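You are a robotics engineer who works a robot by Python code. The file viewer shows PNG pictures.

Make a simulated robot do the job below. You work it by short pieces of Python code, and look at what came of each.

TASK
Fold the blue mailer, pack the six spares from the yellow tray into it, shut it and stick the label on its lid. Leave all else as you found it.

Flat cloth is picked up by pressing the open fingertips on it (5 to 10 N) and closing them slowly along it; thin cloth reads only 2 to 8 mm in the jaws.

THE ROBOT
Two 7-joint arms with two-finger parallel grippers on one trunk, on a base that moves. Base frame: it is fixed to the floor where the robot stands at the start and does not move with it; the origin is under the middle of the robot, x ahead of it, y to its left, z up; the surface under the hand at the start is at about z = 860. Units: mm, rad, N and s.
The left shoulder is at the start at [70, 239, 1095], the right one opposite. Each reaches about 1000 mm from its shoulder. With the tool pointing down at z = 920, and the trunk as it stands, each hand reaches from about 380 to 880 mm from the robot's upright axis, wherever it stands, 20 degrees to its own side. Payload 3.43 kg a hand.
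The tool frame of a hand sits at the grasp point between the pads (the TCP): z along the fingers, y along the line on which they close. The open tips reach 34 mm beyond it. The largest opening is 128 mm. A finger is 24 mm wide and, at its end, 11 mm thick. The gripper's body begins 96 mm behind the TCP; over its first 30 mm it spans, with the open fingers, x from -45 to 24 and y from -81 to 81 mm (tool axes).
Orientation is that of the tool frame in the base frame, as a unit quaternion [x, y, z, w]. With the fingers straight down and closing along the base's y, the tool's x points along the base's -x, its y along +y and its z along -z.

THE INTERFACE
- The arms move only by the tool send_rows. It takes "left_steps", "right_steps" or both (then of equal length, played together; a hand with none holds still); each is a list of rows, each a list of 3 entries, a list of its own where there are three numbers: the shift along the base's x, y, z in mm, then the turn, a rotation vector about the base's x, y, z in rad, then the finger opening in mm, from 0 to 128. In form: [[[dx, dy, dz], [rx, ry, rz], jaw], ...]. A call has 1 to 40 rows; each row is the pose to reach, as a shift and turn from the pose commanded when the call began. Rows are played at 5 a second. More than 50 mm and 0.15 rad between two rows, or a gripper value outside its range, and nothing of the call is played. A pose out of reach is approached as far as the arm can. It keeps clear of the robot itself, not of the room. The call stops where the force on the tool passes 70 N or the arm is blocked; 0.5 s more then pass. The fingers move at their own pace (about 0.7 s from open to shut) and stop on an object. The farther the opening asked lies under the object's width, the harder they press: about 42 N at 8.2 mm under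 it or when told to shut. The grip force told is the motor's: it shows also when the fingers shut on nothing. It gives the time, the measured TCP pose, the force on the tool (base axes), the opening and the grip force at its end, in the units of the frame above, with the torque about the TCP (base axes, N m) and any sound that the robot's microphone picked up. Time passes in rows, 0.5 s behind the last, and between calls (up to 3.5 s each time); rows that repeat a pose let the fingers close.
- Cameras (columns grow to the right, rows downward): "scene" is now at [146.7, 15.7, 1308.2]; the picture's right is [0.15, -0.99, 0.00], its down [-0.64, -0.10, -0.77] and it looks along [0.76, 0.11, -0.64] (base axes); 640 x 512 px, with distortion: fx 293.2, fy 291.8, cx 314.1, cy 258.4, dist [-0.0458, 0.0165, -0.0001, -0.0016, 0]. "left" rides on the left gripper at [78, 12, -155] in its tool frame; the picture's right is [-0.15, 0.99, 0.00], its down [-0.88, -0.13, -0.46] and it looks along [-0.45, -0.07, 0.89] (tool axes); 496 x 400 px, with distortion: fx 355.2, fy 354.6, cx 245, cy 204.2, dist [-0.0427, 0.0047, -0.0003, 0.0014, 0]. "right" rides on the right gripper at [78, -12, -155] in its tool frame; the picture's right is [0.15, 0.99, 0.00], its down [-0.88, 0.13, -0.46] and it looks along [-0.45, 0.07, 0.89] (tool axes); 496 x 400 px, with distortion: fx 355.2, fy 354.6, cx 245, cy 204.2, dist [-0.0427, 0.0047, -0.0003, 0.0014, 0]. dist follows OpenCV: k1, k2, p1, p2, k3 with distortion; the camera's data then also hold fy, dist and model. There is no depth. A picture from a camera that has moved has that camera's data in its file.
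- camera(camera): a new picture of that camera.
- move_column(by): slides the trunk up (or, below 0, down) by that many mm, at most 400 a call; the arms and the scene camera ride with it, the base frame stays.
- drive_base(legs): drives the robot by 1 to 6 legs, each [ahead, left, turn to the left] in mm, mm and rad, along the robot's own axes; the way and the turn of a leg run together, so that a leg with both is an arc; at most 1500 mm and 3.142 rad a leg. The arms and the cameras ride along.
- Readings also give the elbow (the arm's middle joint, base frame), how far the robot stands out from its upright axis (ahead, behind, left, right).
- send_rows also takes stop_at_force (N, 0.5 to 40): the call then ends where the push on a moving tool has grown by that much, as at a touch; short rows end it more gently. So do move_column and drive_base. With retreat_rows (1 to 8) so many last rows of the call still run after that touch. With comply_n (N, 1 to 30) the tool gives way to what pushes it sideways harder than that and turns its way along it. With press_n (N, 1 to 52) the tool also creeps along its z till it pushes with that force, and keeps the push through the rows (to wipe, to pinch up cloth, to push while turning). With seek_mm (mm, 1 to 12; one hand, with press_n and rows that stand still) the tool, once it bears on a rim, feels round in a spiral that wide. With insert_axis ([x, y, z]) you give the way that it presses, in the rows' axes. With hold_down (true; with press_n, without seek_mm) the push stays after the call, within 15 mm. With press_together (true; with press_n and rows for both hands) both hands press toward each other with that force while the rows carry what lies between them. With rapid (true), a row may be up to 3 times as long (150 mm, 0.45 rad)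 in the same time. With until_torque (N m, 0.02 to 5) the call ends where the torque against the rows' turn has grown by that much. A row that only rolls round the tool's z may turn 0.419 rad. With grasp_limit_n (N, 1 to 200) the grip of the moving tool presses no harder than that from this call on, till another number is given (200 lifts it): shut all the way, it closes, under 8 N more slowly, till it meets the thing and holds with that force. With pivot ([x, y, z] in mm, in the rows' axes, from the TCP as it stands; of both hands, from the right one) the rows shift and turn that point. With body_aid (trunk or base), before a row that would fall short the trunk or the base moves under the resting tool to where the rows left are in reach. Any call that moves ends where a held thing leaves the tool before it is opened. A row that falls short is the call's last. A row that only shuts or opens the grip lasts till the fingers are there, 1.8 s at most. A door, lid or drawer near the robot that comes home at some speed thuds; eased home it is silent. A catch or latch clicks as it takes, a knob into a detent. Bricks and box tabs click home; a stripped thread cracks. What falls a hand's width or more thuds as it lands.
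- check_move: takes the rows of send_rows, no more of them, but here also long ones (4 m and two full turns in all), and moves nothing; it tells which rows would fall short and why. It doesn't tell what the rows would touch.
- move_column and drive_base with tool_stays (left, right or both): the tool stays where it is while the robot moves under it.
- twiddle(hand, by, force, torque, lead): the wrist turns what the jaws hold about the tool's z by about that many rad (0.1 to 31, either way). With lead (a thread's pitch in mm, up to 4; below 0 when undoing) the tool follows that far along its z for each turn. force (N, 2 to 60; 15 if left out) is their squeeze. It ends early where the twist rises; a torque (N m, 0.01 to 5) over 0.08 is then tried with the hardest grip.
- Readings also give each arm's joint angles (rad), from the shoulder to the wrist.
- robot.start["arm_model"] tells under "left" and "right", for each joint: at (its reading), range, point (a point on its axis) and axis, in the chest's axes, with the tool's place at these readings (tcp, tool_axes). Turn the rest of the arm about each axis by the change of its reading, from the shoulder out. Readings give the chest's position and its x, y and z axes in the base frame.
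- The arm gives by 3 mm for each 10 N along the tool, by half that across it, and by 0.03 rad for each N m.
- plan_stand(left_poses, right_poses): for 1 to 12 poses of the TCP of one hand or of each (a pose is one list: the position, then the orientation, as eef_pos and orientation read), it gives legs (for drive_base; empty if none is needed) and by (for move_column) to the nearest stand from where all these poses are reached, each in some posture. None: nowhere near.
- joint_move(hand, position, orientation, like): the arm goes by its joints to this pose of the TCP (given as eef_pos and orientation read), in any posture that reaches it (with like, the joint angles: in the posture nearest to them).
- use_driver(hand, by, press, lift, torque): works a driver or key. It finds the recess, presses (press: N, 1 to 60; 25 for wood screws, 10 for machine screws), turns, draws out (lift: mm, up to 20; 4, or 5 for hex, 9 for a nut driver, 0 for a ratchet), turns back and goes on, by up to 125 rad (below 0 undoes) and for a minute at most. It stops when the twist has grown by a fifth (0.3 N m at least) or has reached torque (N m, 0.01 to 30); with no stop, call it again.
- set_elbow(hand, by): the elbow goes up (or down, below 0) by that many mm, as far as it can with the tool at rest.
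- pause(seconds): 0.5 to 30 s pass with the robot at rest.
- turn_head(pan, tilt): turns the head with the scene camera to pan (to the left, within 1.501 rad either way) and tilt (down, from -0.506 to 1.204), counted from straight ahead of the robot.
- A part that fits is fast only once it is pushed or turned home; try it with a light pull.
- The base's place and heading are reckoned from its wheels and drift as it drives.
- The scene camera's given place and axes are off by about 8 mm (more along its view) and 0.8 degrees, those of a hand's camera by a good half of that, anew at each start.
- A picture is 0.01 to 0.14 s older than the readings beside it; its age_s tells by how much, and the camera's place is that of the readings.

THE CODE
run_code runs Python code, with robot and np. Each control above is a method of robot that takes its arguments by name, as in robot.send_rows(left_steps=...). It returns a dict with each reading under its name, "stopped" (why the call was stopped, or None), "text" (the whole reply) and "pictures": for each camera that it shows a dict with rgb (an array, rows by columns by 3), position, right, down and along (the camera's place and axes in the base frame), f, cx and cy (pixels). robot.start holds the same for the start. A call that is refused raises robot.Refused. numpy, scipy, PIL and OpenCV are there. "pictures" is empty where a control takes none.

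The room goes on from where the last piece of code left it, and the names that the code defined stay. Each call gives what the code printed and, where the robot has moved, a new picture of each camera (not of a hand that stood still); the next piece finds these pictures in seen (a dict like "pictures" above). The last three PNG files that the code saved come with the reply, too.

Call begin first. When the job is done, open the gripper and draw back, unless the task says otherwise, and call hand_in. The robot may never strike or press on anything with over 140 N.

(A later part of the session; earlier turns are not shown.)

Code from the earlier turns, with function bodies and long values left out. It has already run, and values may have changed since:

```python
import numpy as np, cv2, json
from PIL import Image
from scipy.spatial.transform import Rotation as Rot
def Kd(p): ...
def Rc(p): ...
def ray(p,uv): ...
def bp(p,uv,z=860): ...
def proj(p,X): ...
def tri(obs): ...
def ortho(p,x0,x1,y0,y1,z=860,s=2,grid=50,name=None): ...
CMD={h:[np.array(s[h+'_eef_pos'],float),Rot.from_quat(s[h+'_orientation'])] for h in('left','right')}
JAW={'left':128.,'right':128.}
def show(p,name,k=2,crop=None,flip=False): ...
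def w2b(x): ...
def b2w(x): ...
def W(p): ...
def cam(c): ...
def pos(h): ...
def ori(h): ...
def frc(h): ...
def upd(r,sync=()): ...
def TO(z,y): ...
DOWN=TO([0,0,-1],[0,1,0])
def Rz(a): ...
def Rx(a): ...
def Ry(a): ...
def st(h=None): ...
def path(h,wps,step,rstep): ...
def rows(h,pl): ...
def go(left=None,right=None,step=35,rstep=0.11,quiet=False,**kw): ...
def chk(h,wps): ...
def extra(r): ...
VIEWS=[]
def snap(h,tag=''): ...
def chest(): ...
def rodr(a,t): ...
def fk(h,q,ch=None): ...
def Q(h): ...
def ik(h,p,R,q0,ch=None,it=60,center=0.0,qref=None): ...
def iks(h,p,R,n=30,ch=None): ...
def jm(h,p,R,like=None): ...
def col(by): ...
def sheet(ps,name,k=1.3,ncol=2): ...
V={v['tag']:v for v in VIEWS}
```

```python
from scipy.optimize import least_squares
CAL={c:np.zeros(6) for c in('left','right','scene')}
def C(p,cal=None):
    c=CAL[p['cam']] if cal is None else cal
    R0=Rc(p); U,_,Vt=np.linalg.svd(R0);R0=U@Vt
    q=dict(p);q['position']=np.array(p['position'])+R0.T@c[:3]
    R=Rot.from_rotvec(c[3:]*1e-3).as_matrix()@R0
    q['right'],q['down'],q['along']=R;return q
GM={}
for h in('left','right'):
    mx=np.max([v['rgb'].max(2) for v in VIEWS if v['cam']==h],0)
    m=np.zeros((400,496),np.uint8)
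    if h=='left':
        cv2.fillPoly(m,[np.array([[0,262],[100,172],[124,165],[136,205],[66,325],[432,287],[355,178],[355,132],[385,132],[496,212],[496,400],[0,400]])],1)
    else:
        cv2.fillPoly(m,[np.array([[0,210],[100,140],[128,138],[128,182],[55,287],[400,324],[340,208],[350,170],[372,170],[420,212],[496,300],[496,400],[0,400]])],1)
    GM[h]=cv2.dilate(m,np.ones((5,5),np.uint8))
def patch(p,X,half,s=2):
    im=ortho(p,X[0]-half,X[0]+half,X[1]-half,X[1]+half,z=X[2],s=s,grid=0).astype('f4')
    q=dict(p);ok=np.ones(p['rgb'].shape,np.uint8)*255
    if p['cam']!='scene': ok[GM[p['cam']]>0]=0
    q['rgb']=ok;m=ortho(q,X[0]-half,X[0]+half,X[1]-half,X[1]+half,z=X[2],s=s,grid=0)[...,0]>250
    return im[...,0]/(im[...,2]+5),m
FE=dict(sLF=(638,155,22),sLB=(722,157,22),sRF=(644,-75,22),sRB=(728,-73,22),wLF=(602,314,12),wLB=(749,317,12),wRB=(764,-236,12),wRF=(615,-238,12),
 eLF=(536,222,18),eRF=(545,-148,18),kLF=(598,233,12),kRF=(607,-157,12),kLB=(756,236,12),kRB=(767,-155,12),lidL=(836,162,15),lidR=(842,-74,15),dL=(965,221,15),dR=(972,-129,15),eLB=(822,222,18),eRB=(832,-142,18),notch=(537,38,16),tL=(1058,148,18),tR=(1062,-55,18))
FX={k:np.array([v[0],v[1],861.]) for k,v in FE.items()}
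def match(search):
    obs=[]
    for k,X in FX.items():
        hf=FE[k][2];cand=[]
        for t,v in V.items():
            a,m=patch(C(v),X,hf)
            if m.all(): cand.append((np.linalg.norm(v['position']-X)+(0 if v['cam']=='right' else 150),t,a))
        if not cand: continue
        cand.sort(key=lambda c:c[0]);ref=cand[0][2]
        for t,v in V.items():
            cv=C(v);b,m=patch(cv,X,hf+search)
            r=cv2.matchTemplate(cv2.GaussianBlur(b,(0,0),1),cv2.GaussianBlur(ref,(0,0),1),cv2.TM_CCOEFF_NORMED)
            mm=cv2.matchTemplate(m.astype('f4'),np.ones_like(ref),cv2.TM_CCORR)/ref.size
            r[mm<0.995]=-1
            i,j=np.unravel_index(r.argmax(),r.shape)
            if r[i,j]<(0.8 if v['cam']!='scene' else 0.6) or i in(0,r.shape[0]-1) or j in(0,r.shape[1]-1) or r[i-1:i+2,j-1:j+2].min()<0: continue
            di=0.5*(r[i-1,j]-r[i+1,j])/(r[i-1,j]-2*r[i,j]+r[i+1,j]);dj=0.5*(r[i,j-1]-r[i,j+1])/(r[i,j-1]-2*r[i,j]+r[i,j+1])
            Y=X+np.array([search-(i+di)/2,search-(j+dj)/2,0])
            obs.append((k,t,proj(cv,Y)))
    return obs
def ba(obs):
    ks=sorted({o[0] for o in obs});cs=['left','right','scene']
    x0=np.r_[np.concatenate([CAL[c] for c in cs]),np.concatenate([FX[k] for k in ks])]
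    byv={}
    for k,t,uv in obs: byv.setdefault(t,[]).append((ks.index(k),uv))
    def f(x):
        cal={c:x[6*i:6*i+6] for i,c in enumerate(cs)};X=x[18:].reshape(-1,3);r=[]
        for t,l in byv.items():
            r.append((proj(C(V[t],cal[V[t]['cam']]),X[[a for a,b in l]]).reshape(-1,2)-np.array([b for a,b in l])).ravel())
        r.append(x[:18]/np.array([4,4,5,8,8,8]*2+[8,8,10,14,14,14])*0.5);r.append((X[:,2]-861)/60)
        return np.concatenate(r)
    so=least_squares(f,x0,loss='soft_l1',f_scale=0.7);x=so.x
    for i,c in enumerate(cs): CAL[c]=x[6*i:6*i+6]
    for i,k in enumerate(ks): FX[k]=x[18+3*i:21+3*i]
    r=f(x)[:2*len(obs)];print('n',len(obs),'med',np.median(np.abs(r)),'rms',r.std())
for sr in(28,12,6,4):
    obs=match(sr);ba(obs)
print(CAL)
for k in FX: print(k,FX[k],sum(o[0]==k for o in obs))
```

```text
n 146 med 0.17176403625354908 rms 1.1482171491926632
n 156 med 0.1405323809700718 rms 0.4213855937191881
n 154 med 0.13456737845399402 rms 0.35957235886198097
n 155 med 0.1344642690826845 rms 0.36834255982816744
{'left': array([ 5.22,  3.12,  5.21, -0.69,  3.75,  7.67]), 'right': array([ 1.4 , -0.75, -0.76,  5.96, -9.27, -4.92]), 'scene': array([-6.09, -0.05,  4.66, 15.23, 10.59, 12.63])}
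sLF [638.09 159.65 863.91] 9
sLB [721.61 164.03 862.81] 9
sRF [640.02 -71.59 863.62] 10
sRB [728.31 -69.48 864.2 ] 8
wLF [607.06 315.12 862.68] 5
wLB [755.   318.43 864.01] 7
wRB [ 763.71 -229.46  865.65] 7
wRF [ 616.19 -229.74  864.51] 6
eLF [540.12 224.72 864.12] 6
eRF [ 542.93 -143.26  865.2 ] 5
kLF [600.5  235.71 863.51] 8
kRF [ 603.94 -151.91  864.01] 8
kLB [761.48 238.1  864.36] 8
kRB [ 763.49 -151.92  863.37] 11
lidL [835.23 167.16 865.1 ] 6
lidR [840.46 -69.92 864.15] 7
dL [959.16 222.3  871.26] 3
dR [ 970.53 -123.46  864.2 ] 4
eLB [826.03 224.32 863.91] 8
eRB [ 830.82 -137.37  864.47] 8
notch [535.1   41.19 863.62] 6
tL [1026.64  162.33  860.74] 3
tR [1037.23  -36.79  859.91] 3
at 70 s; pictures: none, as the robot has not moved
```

```python
def mosaic(views,x0,x1,y0,y1,z,s=2):
    acc=0;ws=0
    for v in views:
        cv=C(v);im=ortho(cv,x0,x1,y0,y1,z=z,s=s,grid=0).astype('f4')
        q=dict(cv);ok=np.ones(v['rgb'].shape[:2],np.uint8)
        if v['cam']!='scene': ok[GM[v['cam']]>0]=0
        ok[:2]=0;ok[-2:]=0;ok[:,:2]=0;ok[:,-2:]=0
        d=np.minimum(cv2.distanceTransform(ok,cv2.DIST_L2,3),20)/20
        q['rgb']=d.astype('f4');w=np.clip(ortho(q,x0,x1,y0,y1,z=z,s=s,grid=0),0,1)
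        xs=np.arange(x1,x0,-1/s);ys=np.arange(y1,y0,-1/s);YY,XX=np.meshgrid(ys,xs);o=cv['position']
        w=w*(300/np.sqrt((XX-o[0])**2+(YY-o[1])**2+(z-o[2])**2))**6*(1 if v['cam']=='right' else 0.5)
        acc=acc+im*w[...,None];ws=ws+w
    return (acc/(ws[...,None]+1e-9)).clip(0,255).astype('u1')
def gridim(im,x0,x1,y0,y1,s,grid=50):
    ov=im.copy()
    for X in np.arange(np.ceil(x0/grid)*grid,x1,grid):
        r=int(round((x1-X)*s));cv2.line(ov,(0,r),(im.shape[1],r),(255,255,0),1)
    for Y in np.arange(np.ceil(y0/grid)*grid,y1,grid):
        cc=int(round((y1-Y)*s));cv2.line(ov,(cc,0),(cc,im.shape[0]),(255,255,0),1)
    im=cv2.addWeighted(im,0.85,ov,0.15,0)
    for X in np.arange(np.ceil(x0/grid)*grid,x1,grid): cv2.putText(im,str(int(X)),(2,int(round((x1-X)*s))-2),0,0.4,(255,0,0),1)
    for Y in np.arange(np.ceil(y0/grid)*grid,y1,grid): cv2.putText(im,str(int(Y)),(int(round((y1-Y)*s))+2,12),0,0.4,(255,0,0),1)
    return im
M=mosaic(VIEWS,470,1100,-260,340,864,2)
Image.fromarray(gridim(M,470,1100,-260,340,2)).save('a.png')
```

```text
at 70 s; pictures: a.png
```

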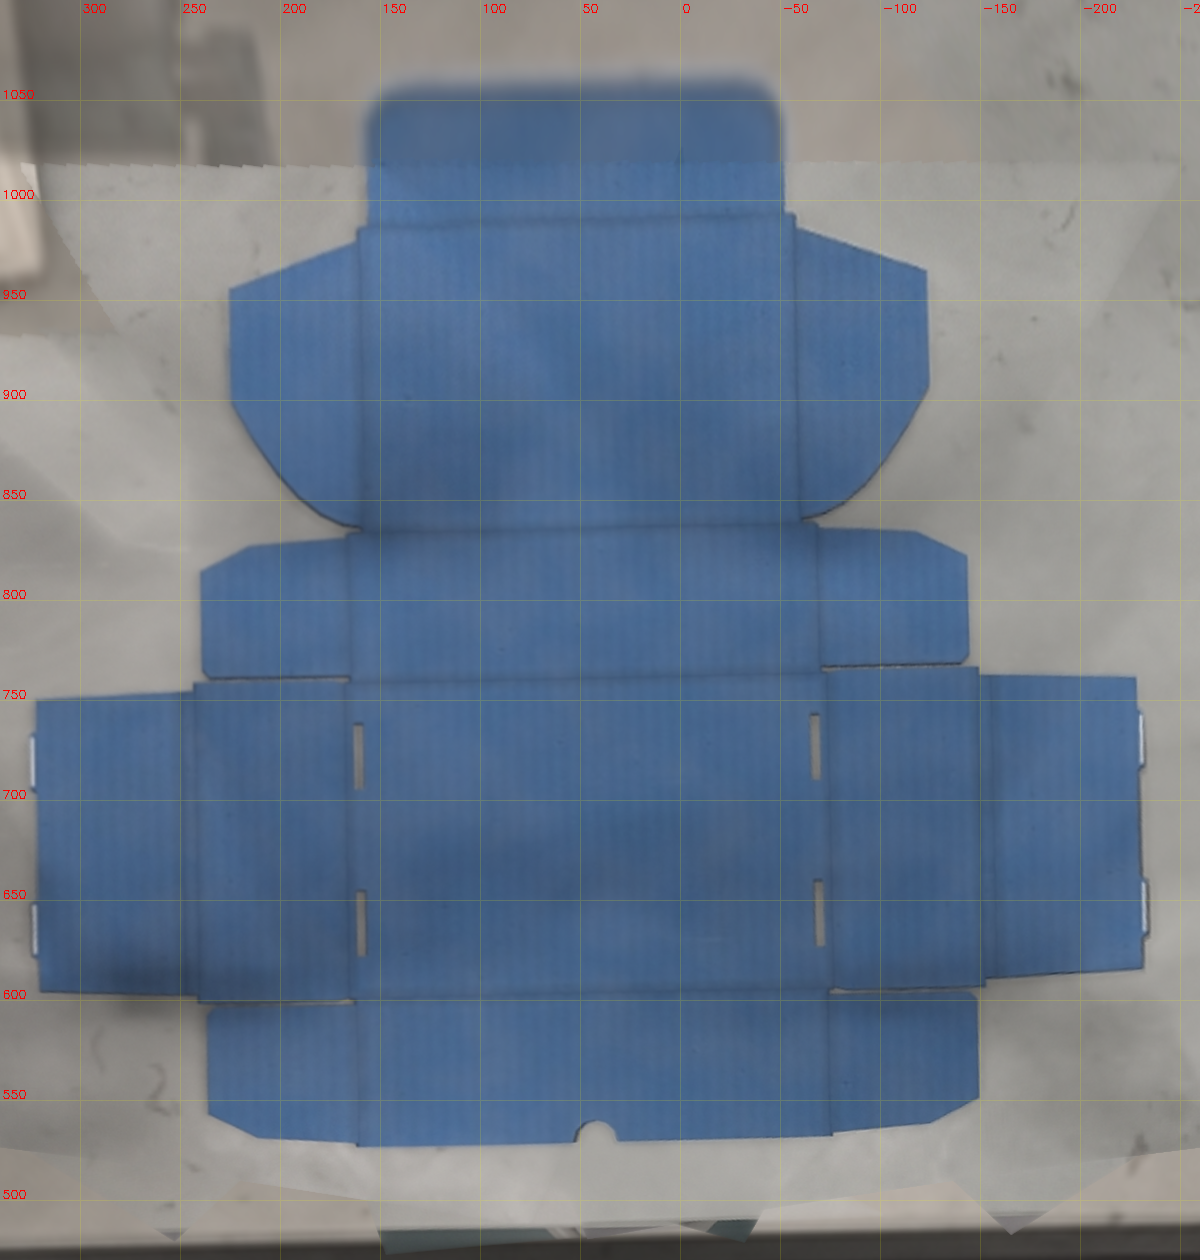

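```python
go(right=[([480,-20,1230],DOWN,30)])
g1=snap('scene','g1');g1['tp']=pos('right');g1['tR']=ori('right')
go(right=[([480,-20,1230],Rz(-90)*DOWN,0)])
g2=snap('scene','g2');g2['tp']=pos('right');g2['tR']=ori('right')
def planeview(p,o,a,b,ra,rb,s=3,grid=20):
    "rectify on plane o+u*a+v*b ; u to the right, v downward"
    us=np.arange(ra[0],ra[1],1/s);vs=np.arange(rb[0],rb[1],1/s);U,Vv=np.meshgrid(us,vs)
    X=np.array(o)+U[...,None]*np.array(a)+Vv[...,None]*np.array(b)
    uv=proj(p,X.reshape(-1,3)).reshape(U.shape+(2,)).astype('f4')
    im=cv2.remap(np.ascontiguousarray(p['rgb']),uv[...,0],uv[...,1],cv2.INTER_CUBIC)
    if grid:
        ov=im.copy()
        for u in np.arange(np.ceil(ra[0]/grid)*grid,ra[1],grid): cv2.line(ov,(int((u-ra[0])*s),0),(int((u-ra[0])*s),im.shape[0]),(255,255,0),1)
        for v in np.arange(np.ceil(rb[0]/grid)*grid,rb[1],grid): cv2.line(ov,(0,int((v-rb[0])*s)),(im.shape[1],int((v-rb[0])*s)),(255,255,0),1)
        im=cv2.addWeighted(im,0.8,ov,0.2,0)
        for u in np.arange(np.ceil(ra[0]/grid)*grid,ra[1],grid): cv2.putText(im,str(int(u)),(int((u-ra[0])*s)+2,12),0,0.4,(255,0,0),1)
        for v in np.arange(np.ceil(rb[0]/grid)*grid,rb[1],grid): cv2.putText(im,str(int(v)),(2,int((v-rb[0])*s)-2),0,0.4,(255,0,0),1)
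    return im
a=planeview(C(g1),g1['tp'],g1['tR'].apply([0,-1,0]),g1['tR'].apply([0,0,1]),(-120,120),(-300,60))
b=planeview(C(g2),g2['tp'],g2['tR'].apply([-1,0,0]),g2['tR'].apply([0,0,1]),(-140,100),(-300,60))
Image.fromarray(np.hstack([a,b])).save('a.png')
```

```text
right p [ 481.02  -18.48 1229.9 ] z [-0. -0. -1.] y [-0.  1. -0.] F [0.69 0.64 1.  ] gap 29.4 grip 0.0 t 73.6
right p [ 479.95  -18.61 1230.2 ] z [-0. -0. -1.] y [ 1.  0. -0.] F [0.24 0.14 0.4 ] gap 0.2 grip 32.5 t 77.1
at 77 s; pictures: scene, right, a.png
```

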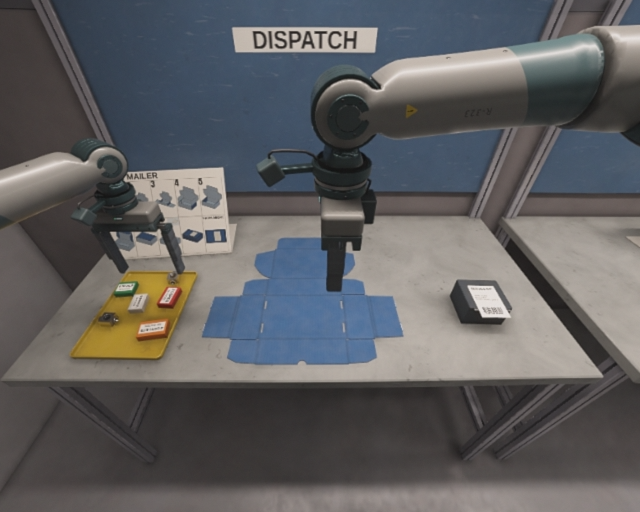

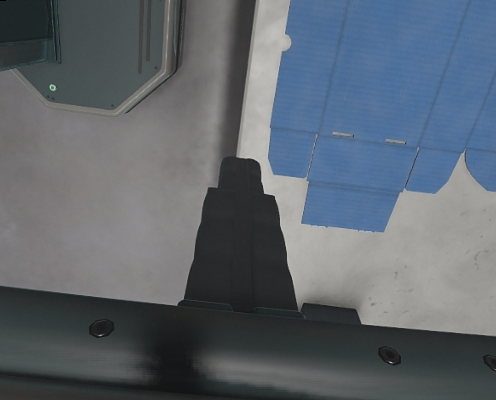

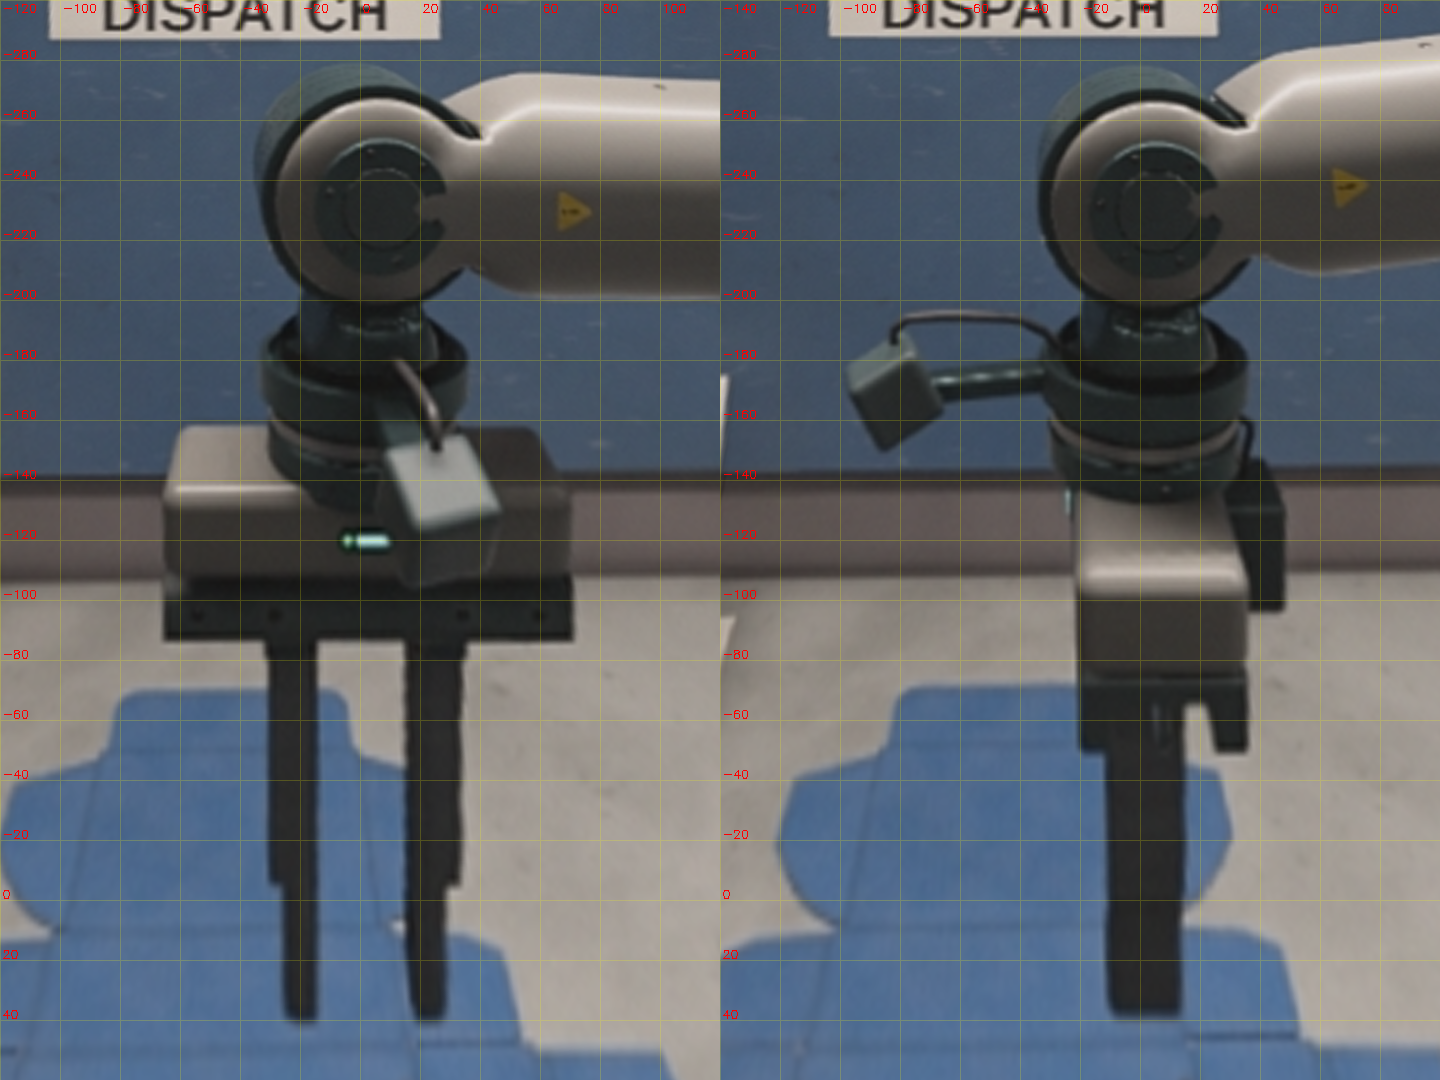

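```python
def touch(h,d,f=3,step=2.0,**kw):
    return go(**{h:[(CMD[h][0]+np.array(d,float),None)]},step=step,stop_at_force=f,**kw)
go(right=[([560,-200,1000],DOWN,0),([560,-200,905],DOWN,0)],left=[([560,290,1000],DOWN,0),([560,290,905],DOWN,0)])
touch('right',[0,0,-16],3,1.0)
upd(robot.pause(seconds=0.6));st('right')
touch('left',[0,0,-16],3,1.0)
upd(robot.pause(seconds=0.6));st('left')
go(right=[([560,-200,930],DOWN,0),([680,-20,930]),([680,-20,905])],left=[([560,290,930],DOWN,0),([600,290,1000],DOWN,0)])
touch('right',[0,0,-14],3,1.0)
upd(robot.pause(seconds=0.6));st('right')
```

```text
left p [560.32 290.52 905.9 ] z [-0.  0. -1.] y [0. 1. 0.] F [ 0.34 -0.3  -0.5 ] gap 0.1 grip 32.9 t 81.9
right p [ 557.7 -200.1  903.5] z [-0.01  0.   -1.  ] y [-0.  1.  0.] F [ 0.48 -0.13 -0.6 ] gap 0.2 grip 32.6 t 81.9
  ! ["stopped in row 13 (right hand): the force on the tool changed by as much as was asked; the commanded pose now lies on the row's line, as far along as the tool got"]
STOPPED stopped in row 13 (right hand): the force on the tool changed by as much as was asked; the commanded pose now lies on the row's line, as far along as the tool got
right p [ 559.87 -198.19  894.5 ] z [-0.01  0.   -1.  ] y [-0.  1.  0.] F [-0.24 -0.14 -0.9 ] gap 0.2 grip 32.6 t 85.1
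   off target by 5.8 mm 0.008 rad
right p [ 559.82 -197.97  894.6 ] z [-0.01  0.   -1.  ] y [-0.  1.  0.] F [-0.17  0.15 -0.7 ] gap 0.2 grip 33.0 t 85.7
  ! ["stopped in row 16 (left hand): the force on the tool changed by as much as was asked; the commanded pose now lies on the row's line, as far along as the tool got"]
STOPPED stopped in row 16 (left hand): the force on the tool changed by as much as was asked; the commanded pose now lies on the row's line, as far along as the tool got
left p [559.84 289.51 894.9 ] z [-0.  0. -1.] y [0. 1. 0.] F [ 0.05 -0.22  0.9 ] gap 0.1 grip 32.3 t 89.4
   off target by 5.9 mm 0.003 rad
left p [559.77 289.63 894.9 ] z [-0.  0. -1.] y [0. 1. 0.] F [-0.48  0.13 -0.2 ] gap 0.1 grip 32.9 t 90.0
Traceback (most recent call last):
  File "code18", line 9, in <module>
    go(right=[([560,-200,930],DOWN,0),([680,-20,930]),([680,-20,905])],left=[([560,290,930],DOWN,0),([600,290,1000],DOWN,0)])
    ~~^^^^^^^^^^^^^^^^^^^^^^^^^^^^^^^^^^^^^^^^^^^^^^^^^^^^^^^^^^^^^^^^^^^^^^^^^^^^^^^^^^^^^^^^^^^^^^^^^^^^^^^^^^^^^^^^^^^^^^^
  File "code4", line 49, in go
    P={h:path(h,w,step,rstep) for h,w in(('left',left),('right',right)) if w}
         ~~~~^^^^^^^^^^^^^^^^
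  File "code4", line 36, in path
    rv=(R1*R.inv()).as_rotvec()
        ~~^~~~~~~~
TypeError: unsupported operand type(s) for *: 'int' and 'scipy.spatial.transform._rotation.Rotation'
at 90 s; pictures: scene, right, left
```

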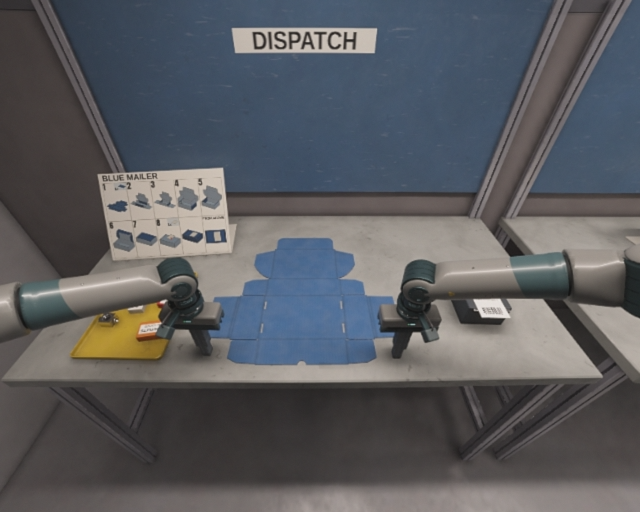

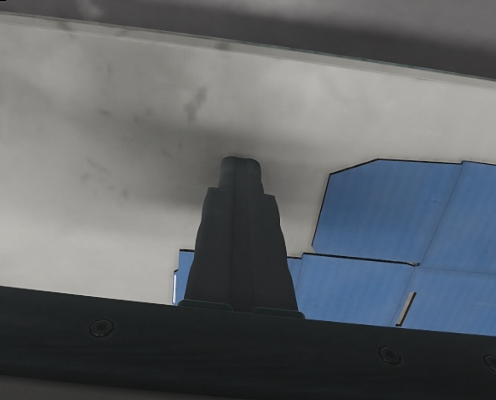

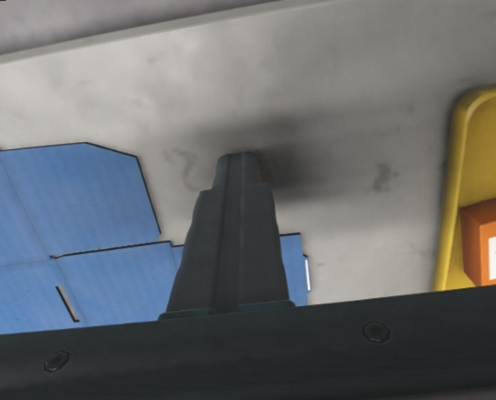

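```python
_path=path
def path(h,wps,step,rstep):
    wps=[(w,) if (w is not None and len(w)==3 and np.isscalar(w[0]) ) else w for w in wps]
    return _path(h,wps,step,rstep)
def extra(r):
    keys=('time','left_','right_','trunk travel','robot x','stands out','chest ','head pan','left joints allow','right joints allow','stopped in row')
    return [l for l in r['text'].split('\n') if l.strip() and not l.startswith(keys)]
nr=snap('right','nr');nl=snap('left','nl')
go(right=[([560,-200,930],DOWN,0),[680,-20,930],[680,-20,905]],left=[([560,290,930],DOWN,0),([600,290,1000],DOWN,0)])
touch('right',[0,0,-14],3,1.0)
upd(robot.pause(seconds=0.6));st('right')
show(nr,'a.png',4,crop=(170,100,496,330))
```

```text
left p [599.8  289.95 997.7 ] z [-0.  0. -1.] y [0. 1. 0.] F [ 0.48 -0.13  0.2 ] gap 0.1 grip 32.8 t 92.5
right p [679.68 -21.66 905.6 ] z [ 0.  0. -1.] y [0.01 1.   0.  ] F [ 0.15  0.17 -0.4 ] gap 0.2 grip 32.9 t 92.5
STOPPED stopped in row 11 (right hand): the force on the tool changed by as much as was asked; the commanded pose now lies on the row's line, as far along as the tool got
right p [680.15 -22.61 897.9 ] z [ 0.  0. -1.] y [0.01 1.   0.  ] F [-0.07  0.12  0.8 ] gap 0.2 grip 32.5 t 95.2
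   off target by 7.4 mm 0.006 rad
right p [680.15 -22.61 897.9 ] z [ 0.  0. -1.] y [0.01 1.   0.  ] F [-0.33 -0.84  0.5 ] gap 0.2 grip 32.7 t 95.8
at 96 s; pictures: scene, right, left, a.png
```

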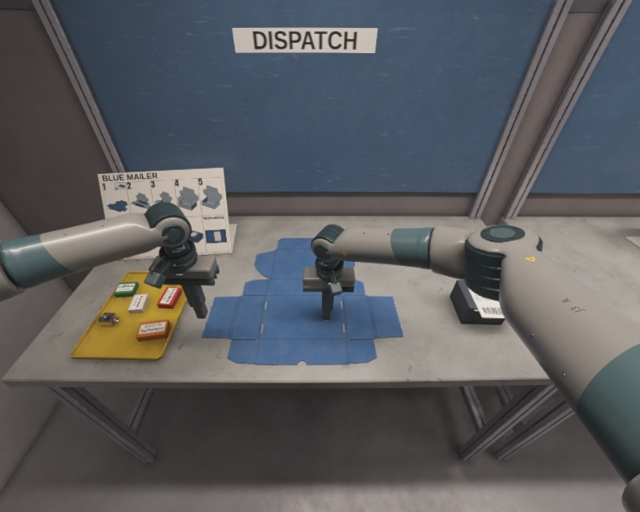

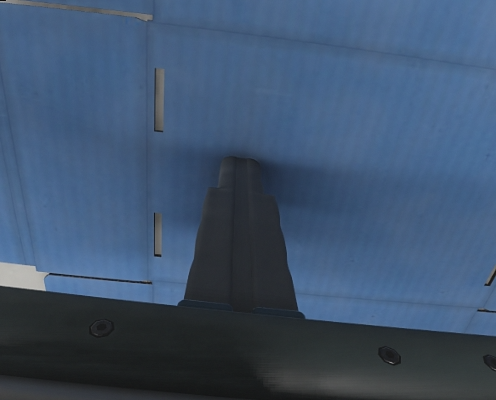

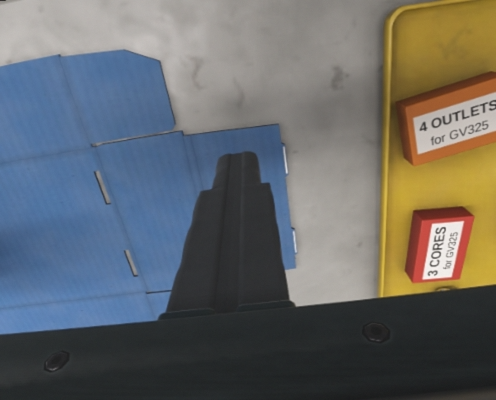

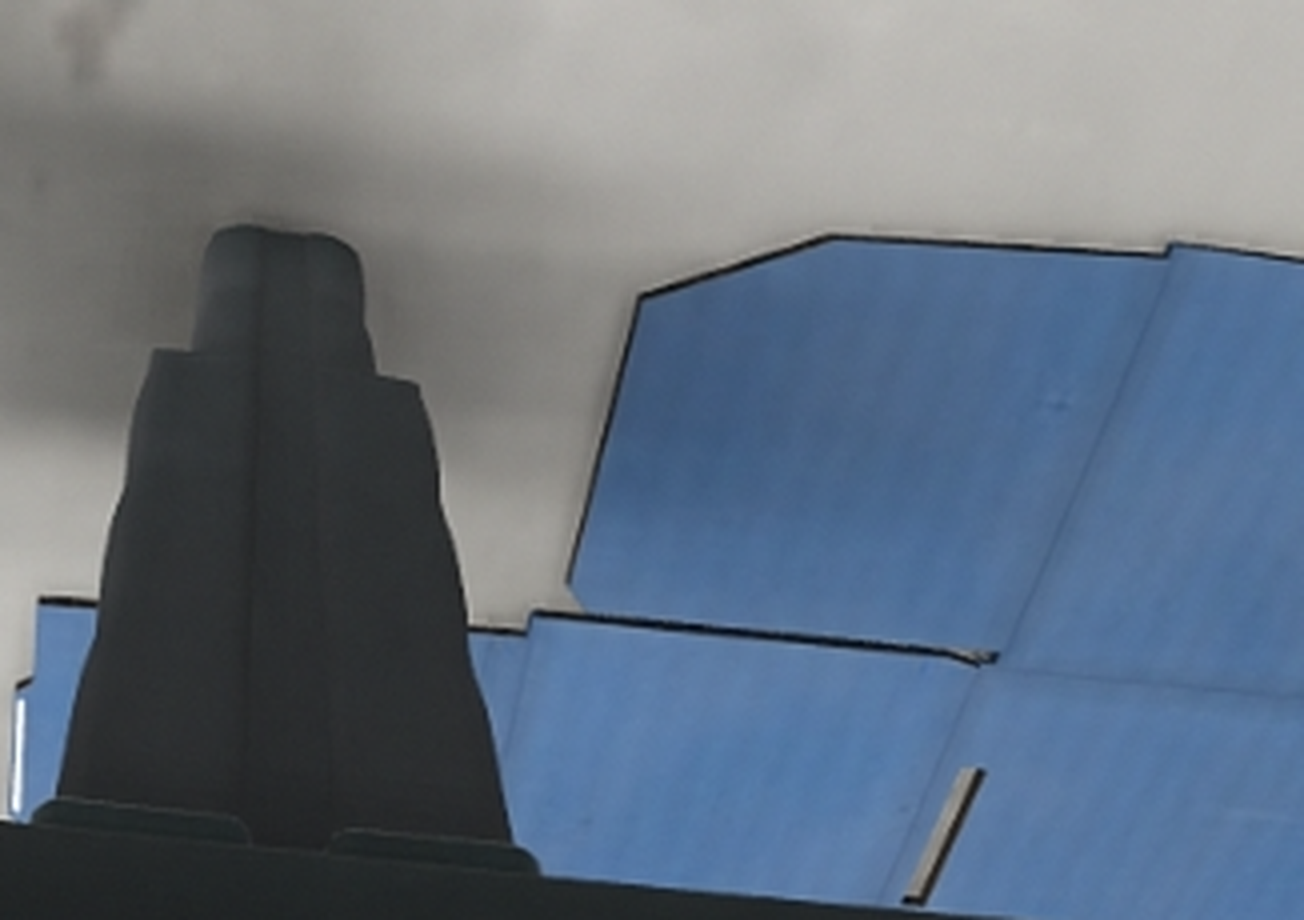

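```python
ZT=860.3; ZB=863.4
BX=dict(x=682.1,y=45.2,yaw=1.3,z=ZB)
ANG={k:0. for k in 'F B eFL eFR eBL eBR lid dL dR T sL s1L s2L sR s1R s2R'.split()}
def Tm(R=np.eye(3),t=(0,0,0)):
    T=np.eye(4);T[:3,:3]=R;T[:3,3]=t;return T
def hinge(p,ax,a):
    R=rodr(np.array(ax,float),np.radians(a));p=np.array([p[0],p[1],0.]);return Tm(R,p-R@p)
def panels(A=None,bx=None):
    A={**ANG,**(A or {})};bx={**BX,**(bx or {})}
    T0=Tm(Rz(bx['yaw']).as_matrix(),[bx['x'],bx['y'],bx['z']]);o={}
    o['base']=(T0,[(-79,-120.3),(79,-120.3),(79,120.3),(-79,120.3)])
    TF=T0@hinge((-79,0),(0,1,0),A['F']);o['F']=(TF,[(-79,-118.5),(-79,118.5),(-153,118.5),(-153,10.5),(-145,7),(-142.5,0),(-145,-7),(-153,-10.5),(-153,-118.5)])
    TB=T0@hinge((79,0),(0,-1,0),A['B']);o['B']=(TB,[(79,-118.3),(79,118.3),(154.5,118.3),(154.5,-118.3)])
    TL=TB@hinge((154.5,0),(0,-1,0),A['lid']);o['lid']=(TL,[(154.5,-109.3),(154.5,109.3),(307.5,109.3),(307.5,-109.3)])
    o['T']=(TL@hinge((307.5,0),(0,-1,0),A['T']),[(307.5,-104),(307.5,104),(358,104),(371,98),(377,85),(377,-85),(371,-98),(358,-104)])
    for n,g in(('L',1),('R',-1)):
        m=lambda l:[(a,g*b) for a,b in l]
        o['eF'+n]=(TF@hinge((0,g*118.5),(g,0,0),A['eF'+n]),m([(-81.5,118.5),(-82,189),(-85,192.5),(-135,192.5),(-147,168),(-151,118.5)]))
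        o['eB'+n]=(TB@hinge((0,g*118.3),(g,0,0),A['eB'+n]),m([(81.5,118.3),(82,189),(85,192.5),(136,192.5),(148,168),(152,118.3)]))
        o['d'+n]=(TL@hinge((0,g*109.3),(g,0,0),A['d'+n]),m([(157,109.3),(160,122),(170,137),(192,157),(221,174),(278,174),(301,109.3)]))
        TS=T0@hinge((0,g*120.3),(g,0,0),A['s'+n]);o['s'+n]=(TS,m([(-80,120.3),(-80,196.3),(80,196.3),(80,120.3)]))
        T1=TS@hinge((0,g*196.3),(g,0,0),A['s1'+n]);o['s1'+n]=(T1,m([(-76.5,196.3),(-76.5,203.3),(76.5,203.3),(76.5,196.3)]))
        T2=T1@hinge((0,g*203.3),(g,0,0),A['s2'+n]);o['s2'+n]=(T2,m([(-76.3,203.3),(-73,276),(-56,276),(-54,279),(-29,279),(-27,276),(27,276),(29,279),(54,279),(56,276),(73,276),(76.3,203.3)]))
    return o
def ppts(T,poly): return (T@np.c_[np.array(poly,float),np.zeros(len(poly)),np.ones(len(poly))].T).T[:,:3]
def PP(name,x,y,n=0,A=None,bx=None):
    T=panels(A,bx)[name][0];return (T@np.array([x,y,n,1.]))[:3]
def Bp(x,y,z=0): return PP('base',x,y,z)
def over(p,A=None,bx=None,k=2.5,crop=None,only=None,flip=None):
    cp=C(p);im=cv2.resize(np.ascontiguousarray(p['rgb']),None,fx=k,fy=k,interpolation=cv2.INTER_CUBIC)
    for n,(T,poly) in panels(A,bx).items():
        if only is not None and n not in only: continue
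        X=ppts(T,poly);X=np.vstack([X,X[:1]]);X=np.vstack([np.linspace(X[i],X[i+1],6) for i in range(len(X)-1)])
        c=(X-cp['position'])@Rc(cp).T;ok=(c[:,2]>20)&(np.hypot(c[:,0],c[:,1])<1.8*c[:,2])
        uv=((proj(cp,X)+0.5)*k-0.5)
        for i in range(len(X)-1):
            if ok[i] and ok[i+1]: cv2.line(im,tuple((uv[i]*8).astype(int)),tuple((uv[i+1]*8).astype(int)),(255,230,0),1,cv2.LINE_AA,3)
    if crop: im=im[int(crop[1]*k):int(crop[3]*k),int(crop[0]*k):int(crop[2]*k)]
    if flip: im=im[::-1,::-1]
    return np.ascontiguousarray(im)
def sv(im,n): Image.fromarray(im).save(n)
def gboxes(h,jaw):
    j=jaw/2;cy=12 if h=='left' else -12
    B={}
    for n,g in(('f+',1),('f-',-1)):
        a,b=sorted([g*j,g*(j+11)]);B[n]=([-12,a,-10],[12,b,34]);a,b=sorted([g*j,g*(j+16.5)]);B[n+'u']=([-12,a,-100],[12,b,-10])
    B['body']=([-30,-66,-142],[24,66,-96]);B['side']=([-45,-30,-150],[-30,30,-100]);B['wr']=([-35,-35,-275],[35,35,-142]);B['cam']=([30,cy-17,-188],[100,cy+17,-146])
    return B
def samp(T,poly,d=5):
    P=np.array(poly,float);lo,hi=P.min(0),P.max(0)
    g=np.array([(a,b) for a in np.arange(lo[0],hi[0]+.1,d) for b in np.arange(lo[1],hi[1]+.1,d) if cv2.pointPolygonTest(P.astype('f4'),(float(a),float(b)),False)>=0]).reshape(-1,2)
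    e=np.vstack([np.linspace(P[i],P[(i+1)%len(P)],int(np.linalg.norm(P[i]-P[(i+1)%len(P)])/3)+2) for i in range(len(P))])
    return np.vstack([g,e])
_S={n:samp(T,poly) for n,(T,poly) in panels().items()}
def boxd(X,lo,hi):
    q=np.maximum(np.array(lo)-X,X-np.array(hi));return np.linalg.norm(np.maximum(q,0),axis=1)+np.minimum(q.max(1),0)
def clear(h,p,R,jaw,A=None,bx=None,lim=12):
    out={}
    for n,(T,poly) in panels(A,bx).items():
        X=R.inv().apply(ppts(T,_S[n])-np.array(p))
        d=min((boxd(X,*b).min(),k) for k,b in gboxes(h,jaw).items())
        if d[0]<lim: out[n]=(round(float(d[0]),1),d[1])
    zs=min((R.apply(np.array([[a,b,c] for a in(lo[0],hi[0]) for b in(lo[1],hi[1]) for c in(lo[2],hi[2])]))[:,2].min()+p[2]-ZT,k) for k,(lo,hi) in gboxes(h,jaw).items())
    if zs[0]<lim: out['table']=(round(float(zs[0]),1),zs[1])
    return out
def hh(pl,Rl,jl,pr,Rr,jr):
    best=(1e9,)
    for k,(lo,hi) in gboxes('left',jl).items():
        g=np.array([[a,b,c] for a in np.linspace(lo[0],hi[0],4) for b in np.linspace(lo[1],hi[1],6) for c in np.linspace(lo[2],hi[2],6)])
        X=Rr.inv().apply(Rl.apply(g)+np.array(pl)-np.array(pr))
        for k2,b in gboxes('right',jr).items(): best=min(best,(round(float(boxd(X,*b).min()),1),k,k2))
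    return best
def tcp(X,R,off=(0,0,34)): return np.array(X,float)-R.apply(np.array(off,float))
sv(over(V['R5']),'a.png');sv(over(snap('scene'),k=5,crop=(190,220,420,380)),'b.png')
```

```text
at 96 s; pictures: a.png, b.png
```

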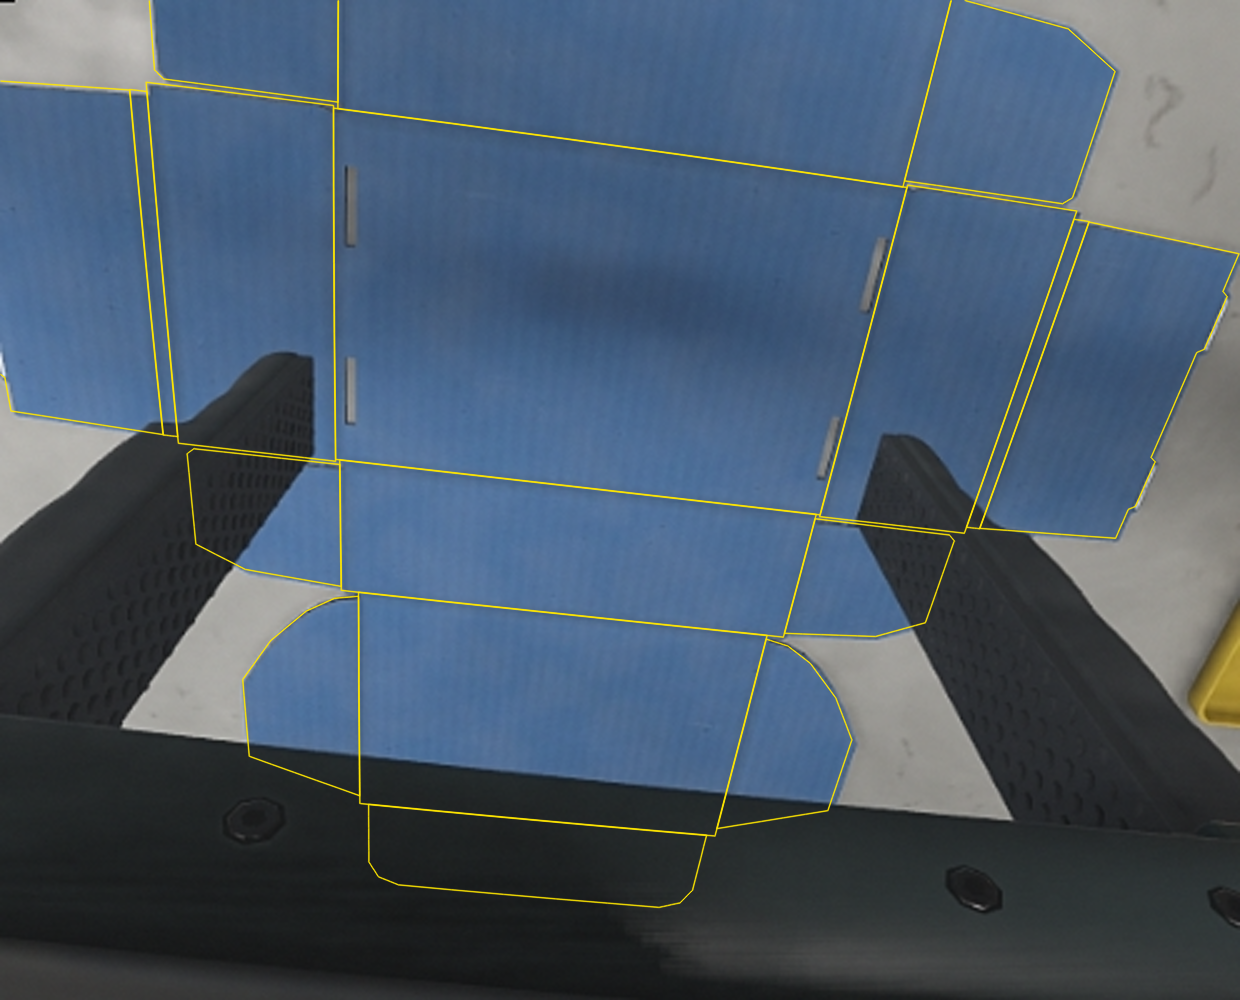

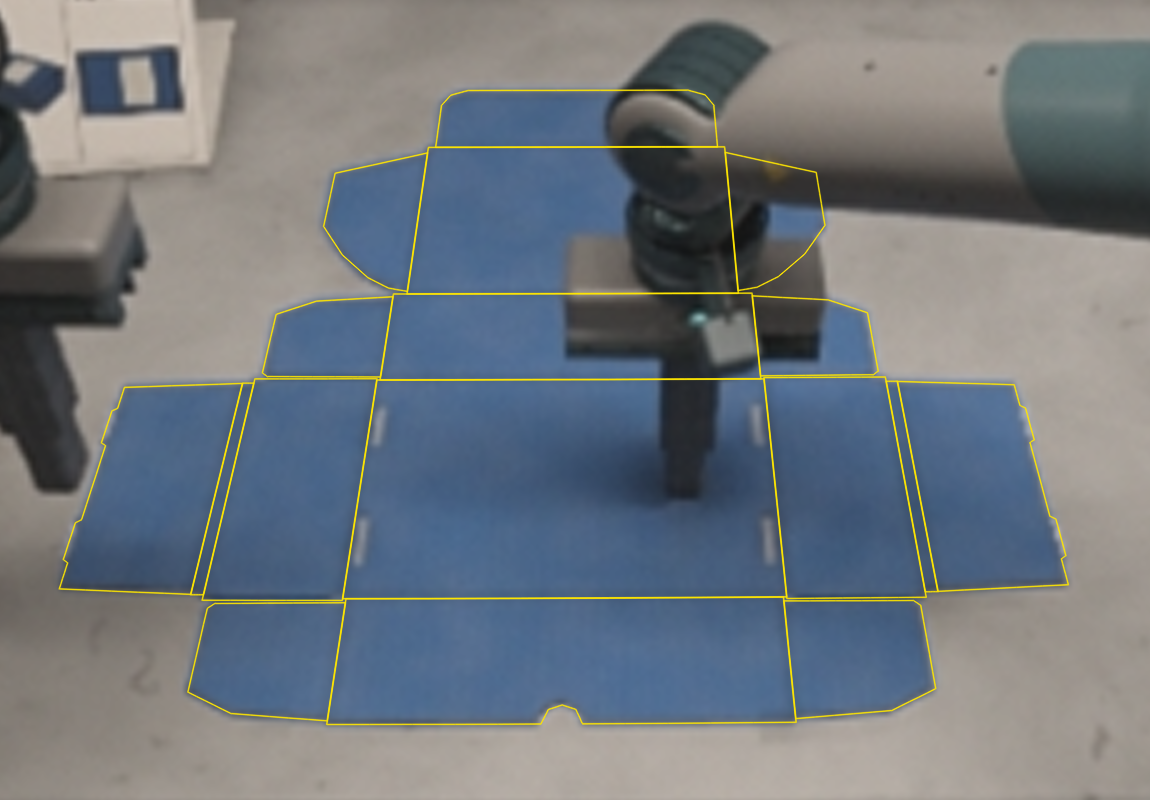

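```python
def fine(h,p=None,R=None,n=1):
    p=CMD[h][0] if p is None else np.array(p,float);R=CMD[h][1] if R is None else R
    for i in range(n):
        CMD[h]=[pos(h),ori(h)];go(**{h:[(p,R)]},quiet=True)
    st(h)
def hold(h,f=12):
    r=robot.send_rows(**{h+'_steps':[[[0,0,0],[0,0,0],JAW[h]]]*6},press_n=f,hold_down=True,insert_axis=[0,0,-1]);upd(r,(h,));print(extra(r));st(h)
RB=Rz(BX['yaw'])
go(right=[[680,-20,915],(Bp(50,-30,50),RB*DOWN,90),(Bp(50,-30,37),RB*DOWN,90)])
hold('right',16)
go(left=[(Bp(-174,40,100),RB*DOWN,0),(Bp(-174,40,38),RB*DOWN,0)])
fine('left')
touch('left',[0,0,-10],2,1.0)
st()
```

```text
right p [732.36  17.31 899.5 ] z [-0.  0. -1.] y [-0.03  1.    0.  ] F [0.64 0.45 0.4 ] gap 90.1 grip 0.1 t 97.9
[]
right p [732.9   17.37 897.2 ] z [-0.  0. -1.] y [-0.03  1.    0.  ] F [-2.9  -2.75 16.9 ] gap 89.7 grip 0.2 t 99.3
left p [507.73  80.37 898.1 ] z [-0.    0.01 -1.  ] y [-0.02  1.    0.01] F [ 0.35  0.94 -0.4 ] gap 0.1 grip 32.8 t 101.7
   off target by 3.4 mm 0.007 rad
left p [506.57  80.68 902.7 ] z [ 0.  0. -1.] y [-0.02  1.    0.  ] F [ 0.28 -0.49 -0.5 ] gap 0.1 grip 32.9 t 102.4
left p [506.49  81.95 895.1 ] z [-0.   -0.01 -1.  ] y [-0.03  1.   -0.01] F [-0.49 -0.28  0.3 ] gap 0.1 grip 32.6 t 105.3
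   off target by 3.8 mm 0.009 rad
left p [506.49  81.95 895.1 ] z [-0.   -0.01 -1.  ] y [-0.03  1.   -0.01] F [-0.49 -0.28  0.3 ] gap 0.1 grip 32.6 t 105.3
right p [732.9   17.37 897.2 ] z [-0.  0. -1.] y [-0.03  1.    0.  ] F [-1.98 -0.82 14.7 ] gap 89.7 grip 0.0 t 105.3
at 105 s; pictures: scene, right, left
```

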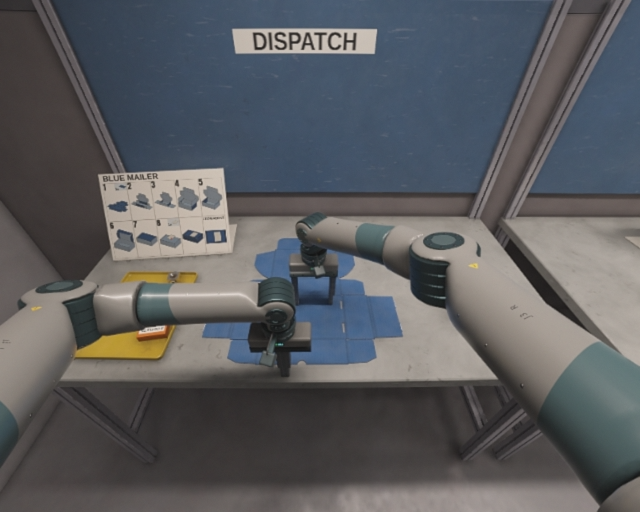

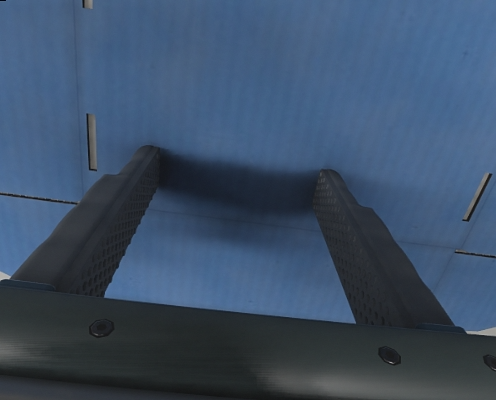

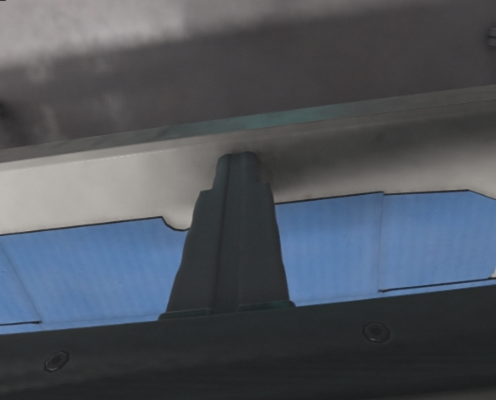

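```python
CMD['left']=[pos('left'),CMD['left'][1]]
touch('left',[0,0,-4],2,0.5)
CMD['left'][1]=ori('left')
ex=RB.apply([1,0,0])
r=touch('left',ex*16,4,1.0)
upd(robot.pause(seconds=0.5));st()
```

```text
STOPPED stopped in row 3 (left hand): the force on the tool changed by as much as was asked; the commanded pose now lies on the row's line, as far along as the tool got
left p [506.79  81.14 894.2 ] z [ 0. -0. -1.] y [-0.02  1.   -0.  ] F [-0.74  0.71  1.7 ] gap 0.1 grip 32.5 t 106.4
   off target by 3.2 mm 0.005 rad
STOPPED stopped in row 13 (left hand): the force on the tool changed by as much as was asked; the commanded pose now lies on the row's line, as far along as the tool got
left p [516.94  81.96 893.9 ] z [ 0. -0. -1.] y [-0.02  1.   -0.  ] F [-1.6   1.36  1.3 ] gap 0.1 grip 32.5 t 109.5
   off target by 5.9 mm 0.000 rad
left p [516.85  81.98 893.8 ] z [ 0. -0. -1.] y [-0.02  1.   -0.  ] F [-1.09  1.74  0.6 ] gap 0.1 grip 32.7 t 110.0
right p [732.9   17.37 897.2 ] z [-0.  0. -1.] y [-0.03  1.    0.  ] F [-3.46 -0.94 17.1 ] gap 89.7 grip 0.0 t 110.0
at 110 s; pictures: scene, left
```

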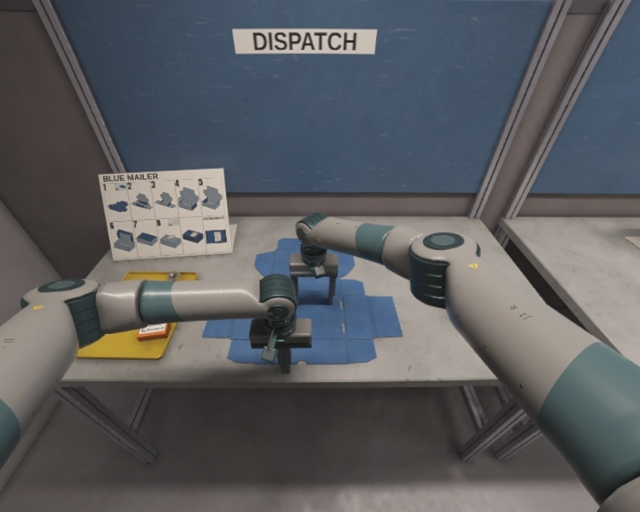

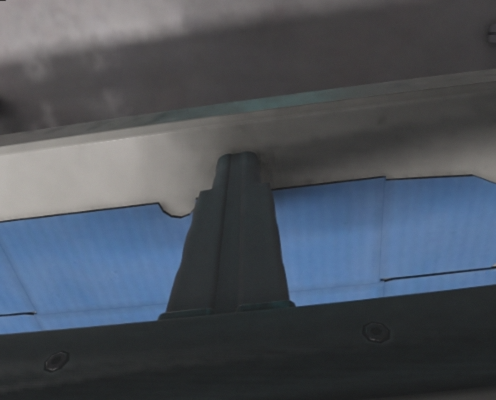

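```python
p0=pos('left');CMD['left'][0]=p0.copy()
wps=[(p0,None,None,4)]+[(p0+ex*(74-np.sqrt(74**2-z*z))+[0,0,z],) for z in np.arange(2,21,2)]
go(left=wps,press_n=4,insert_axis=w2b(ex).tolist())
st()
sv(over(snap('scene'),k=5,crop=(190,250,420,400)),'b.png')
```

```text
left p [526.18  81.26 914.4 ] z [-0.   -0.01 -1.  ] y [-0.02  1.   -0.01] F [ 0.11  0.8  -0.1 ] gap 0.1 grip 32.4 t 113.3
   off target by 6.6 mm 0.004 rad
left p [526.18  81.26 914.4 ] z [-0.   -0.01 -1.  ] y [-0.02  1.   -0.01] F [ 0.11  0.8  -0.1 ] gap 0.1 grip 32.4 t 113.3
right p [732.99  17.34 897.2 ] z [-0.  0. -1.] y [-0.03  1.    0.  ] F [-2.52 -1.3  16.3 ] gap 89.7 grip 0.0 t 113.3
at 113 s; pictures: scene, left, b.png
```

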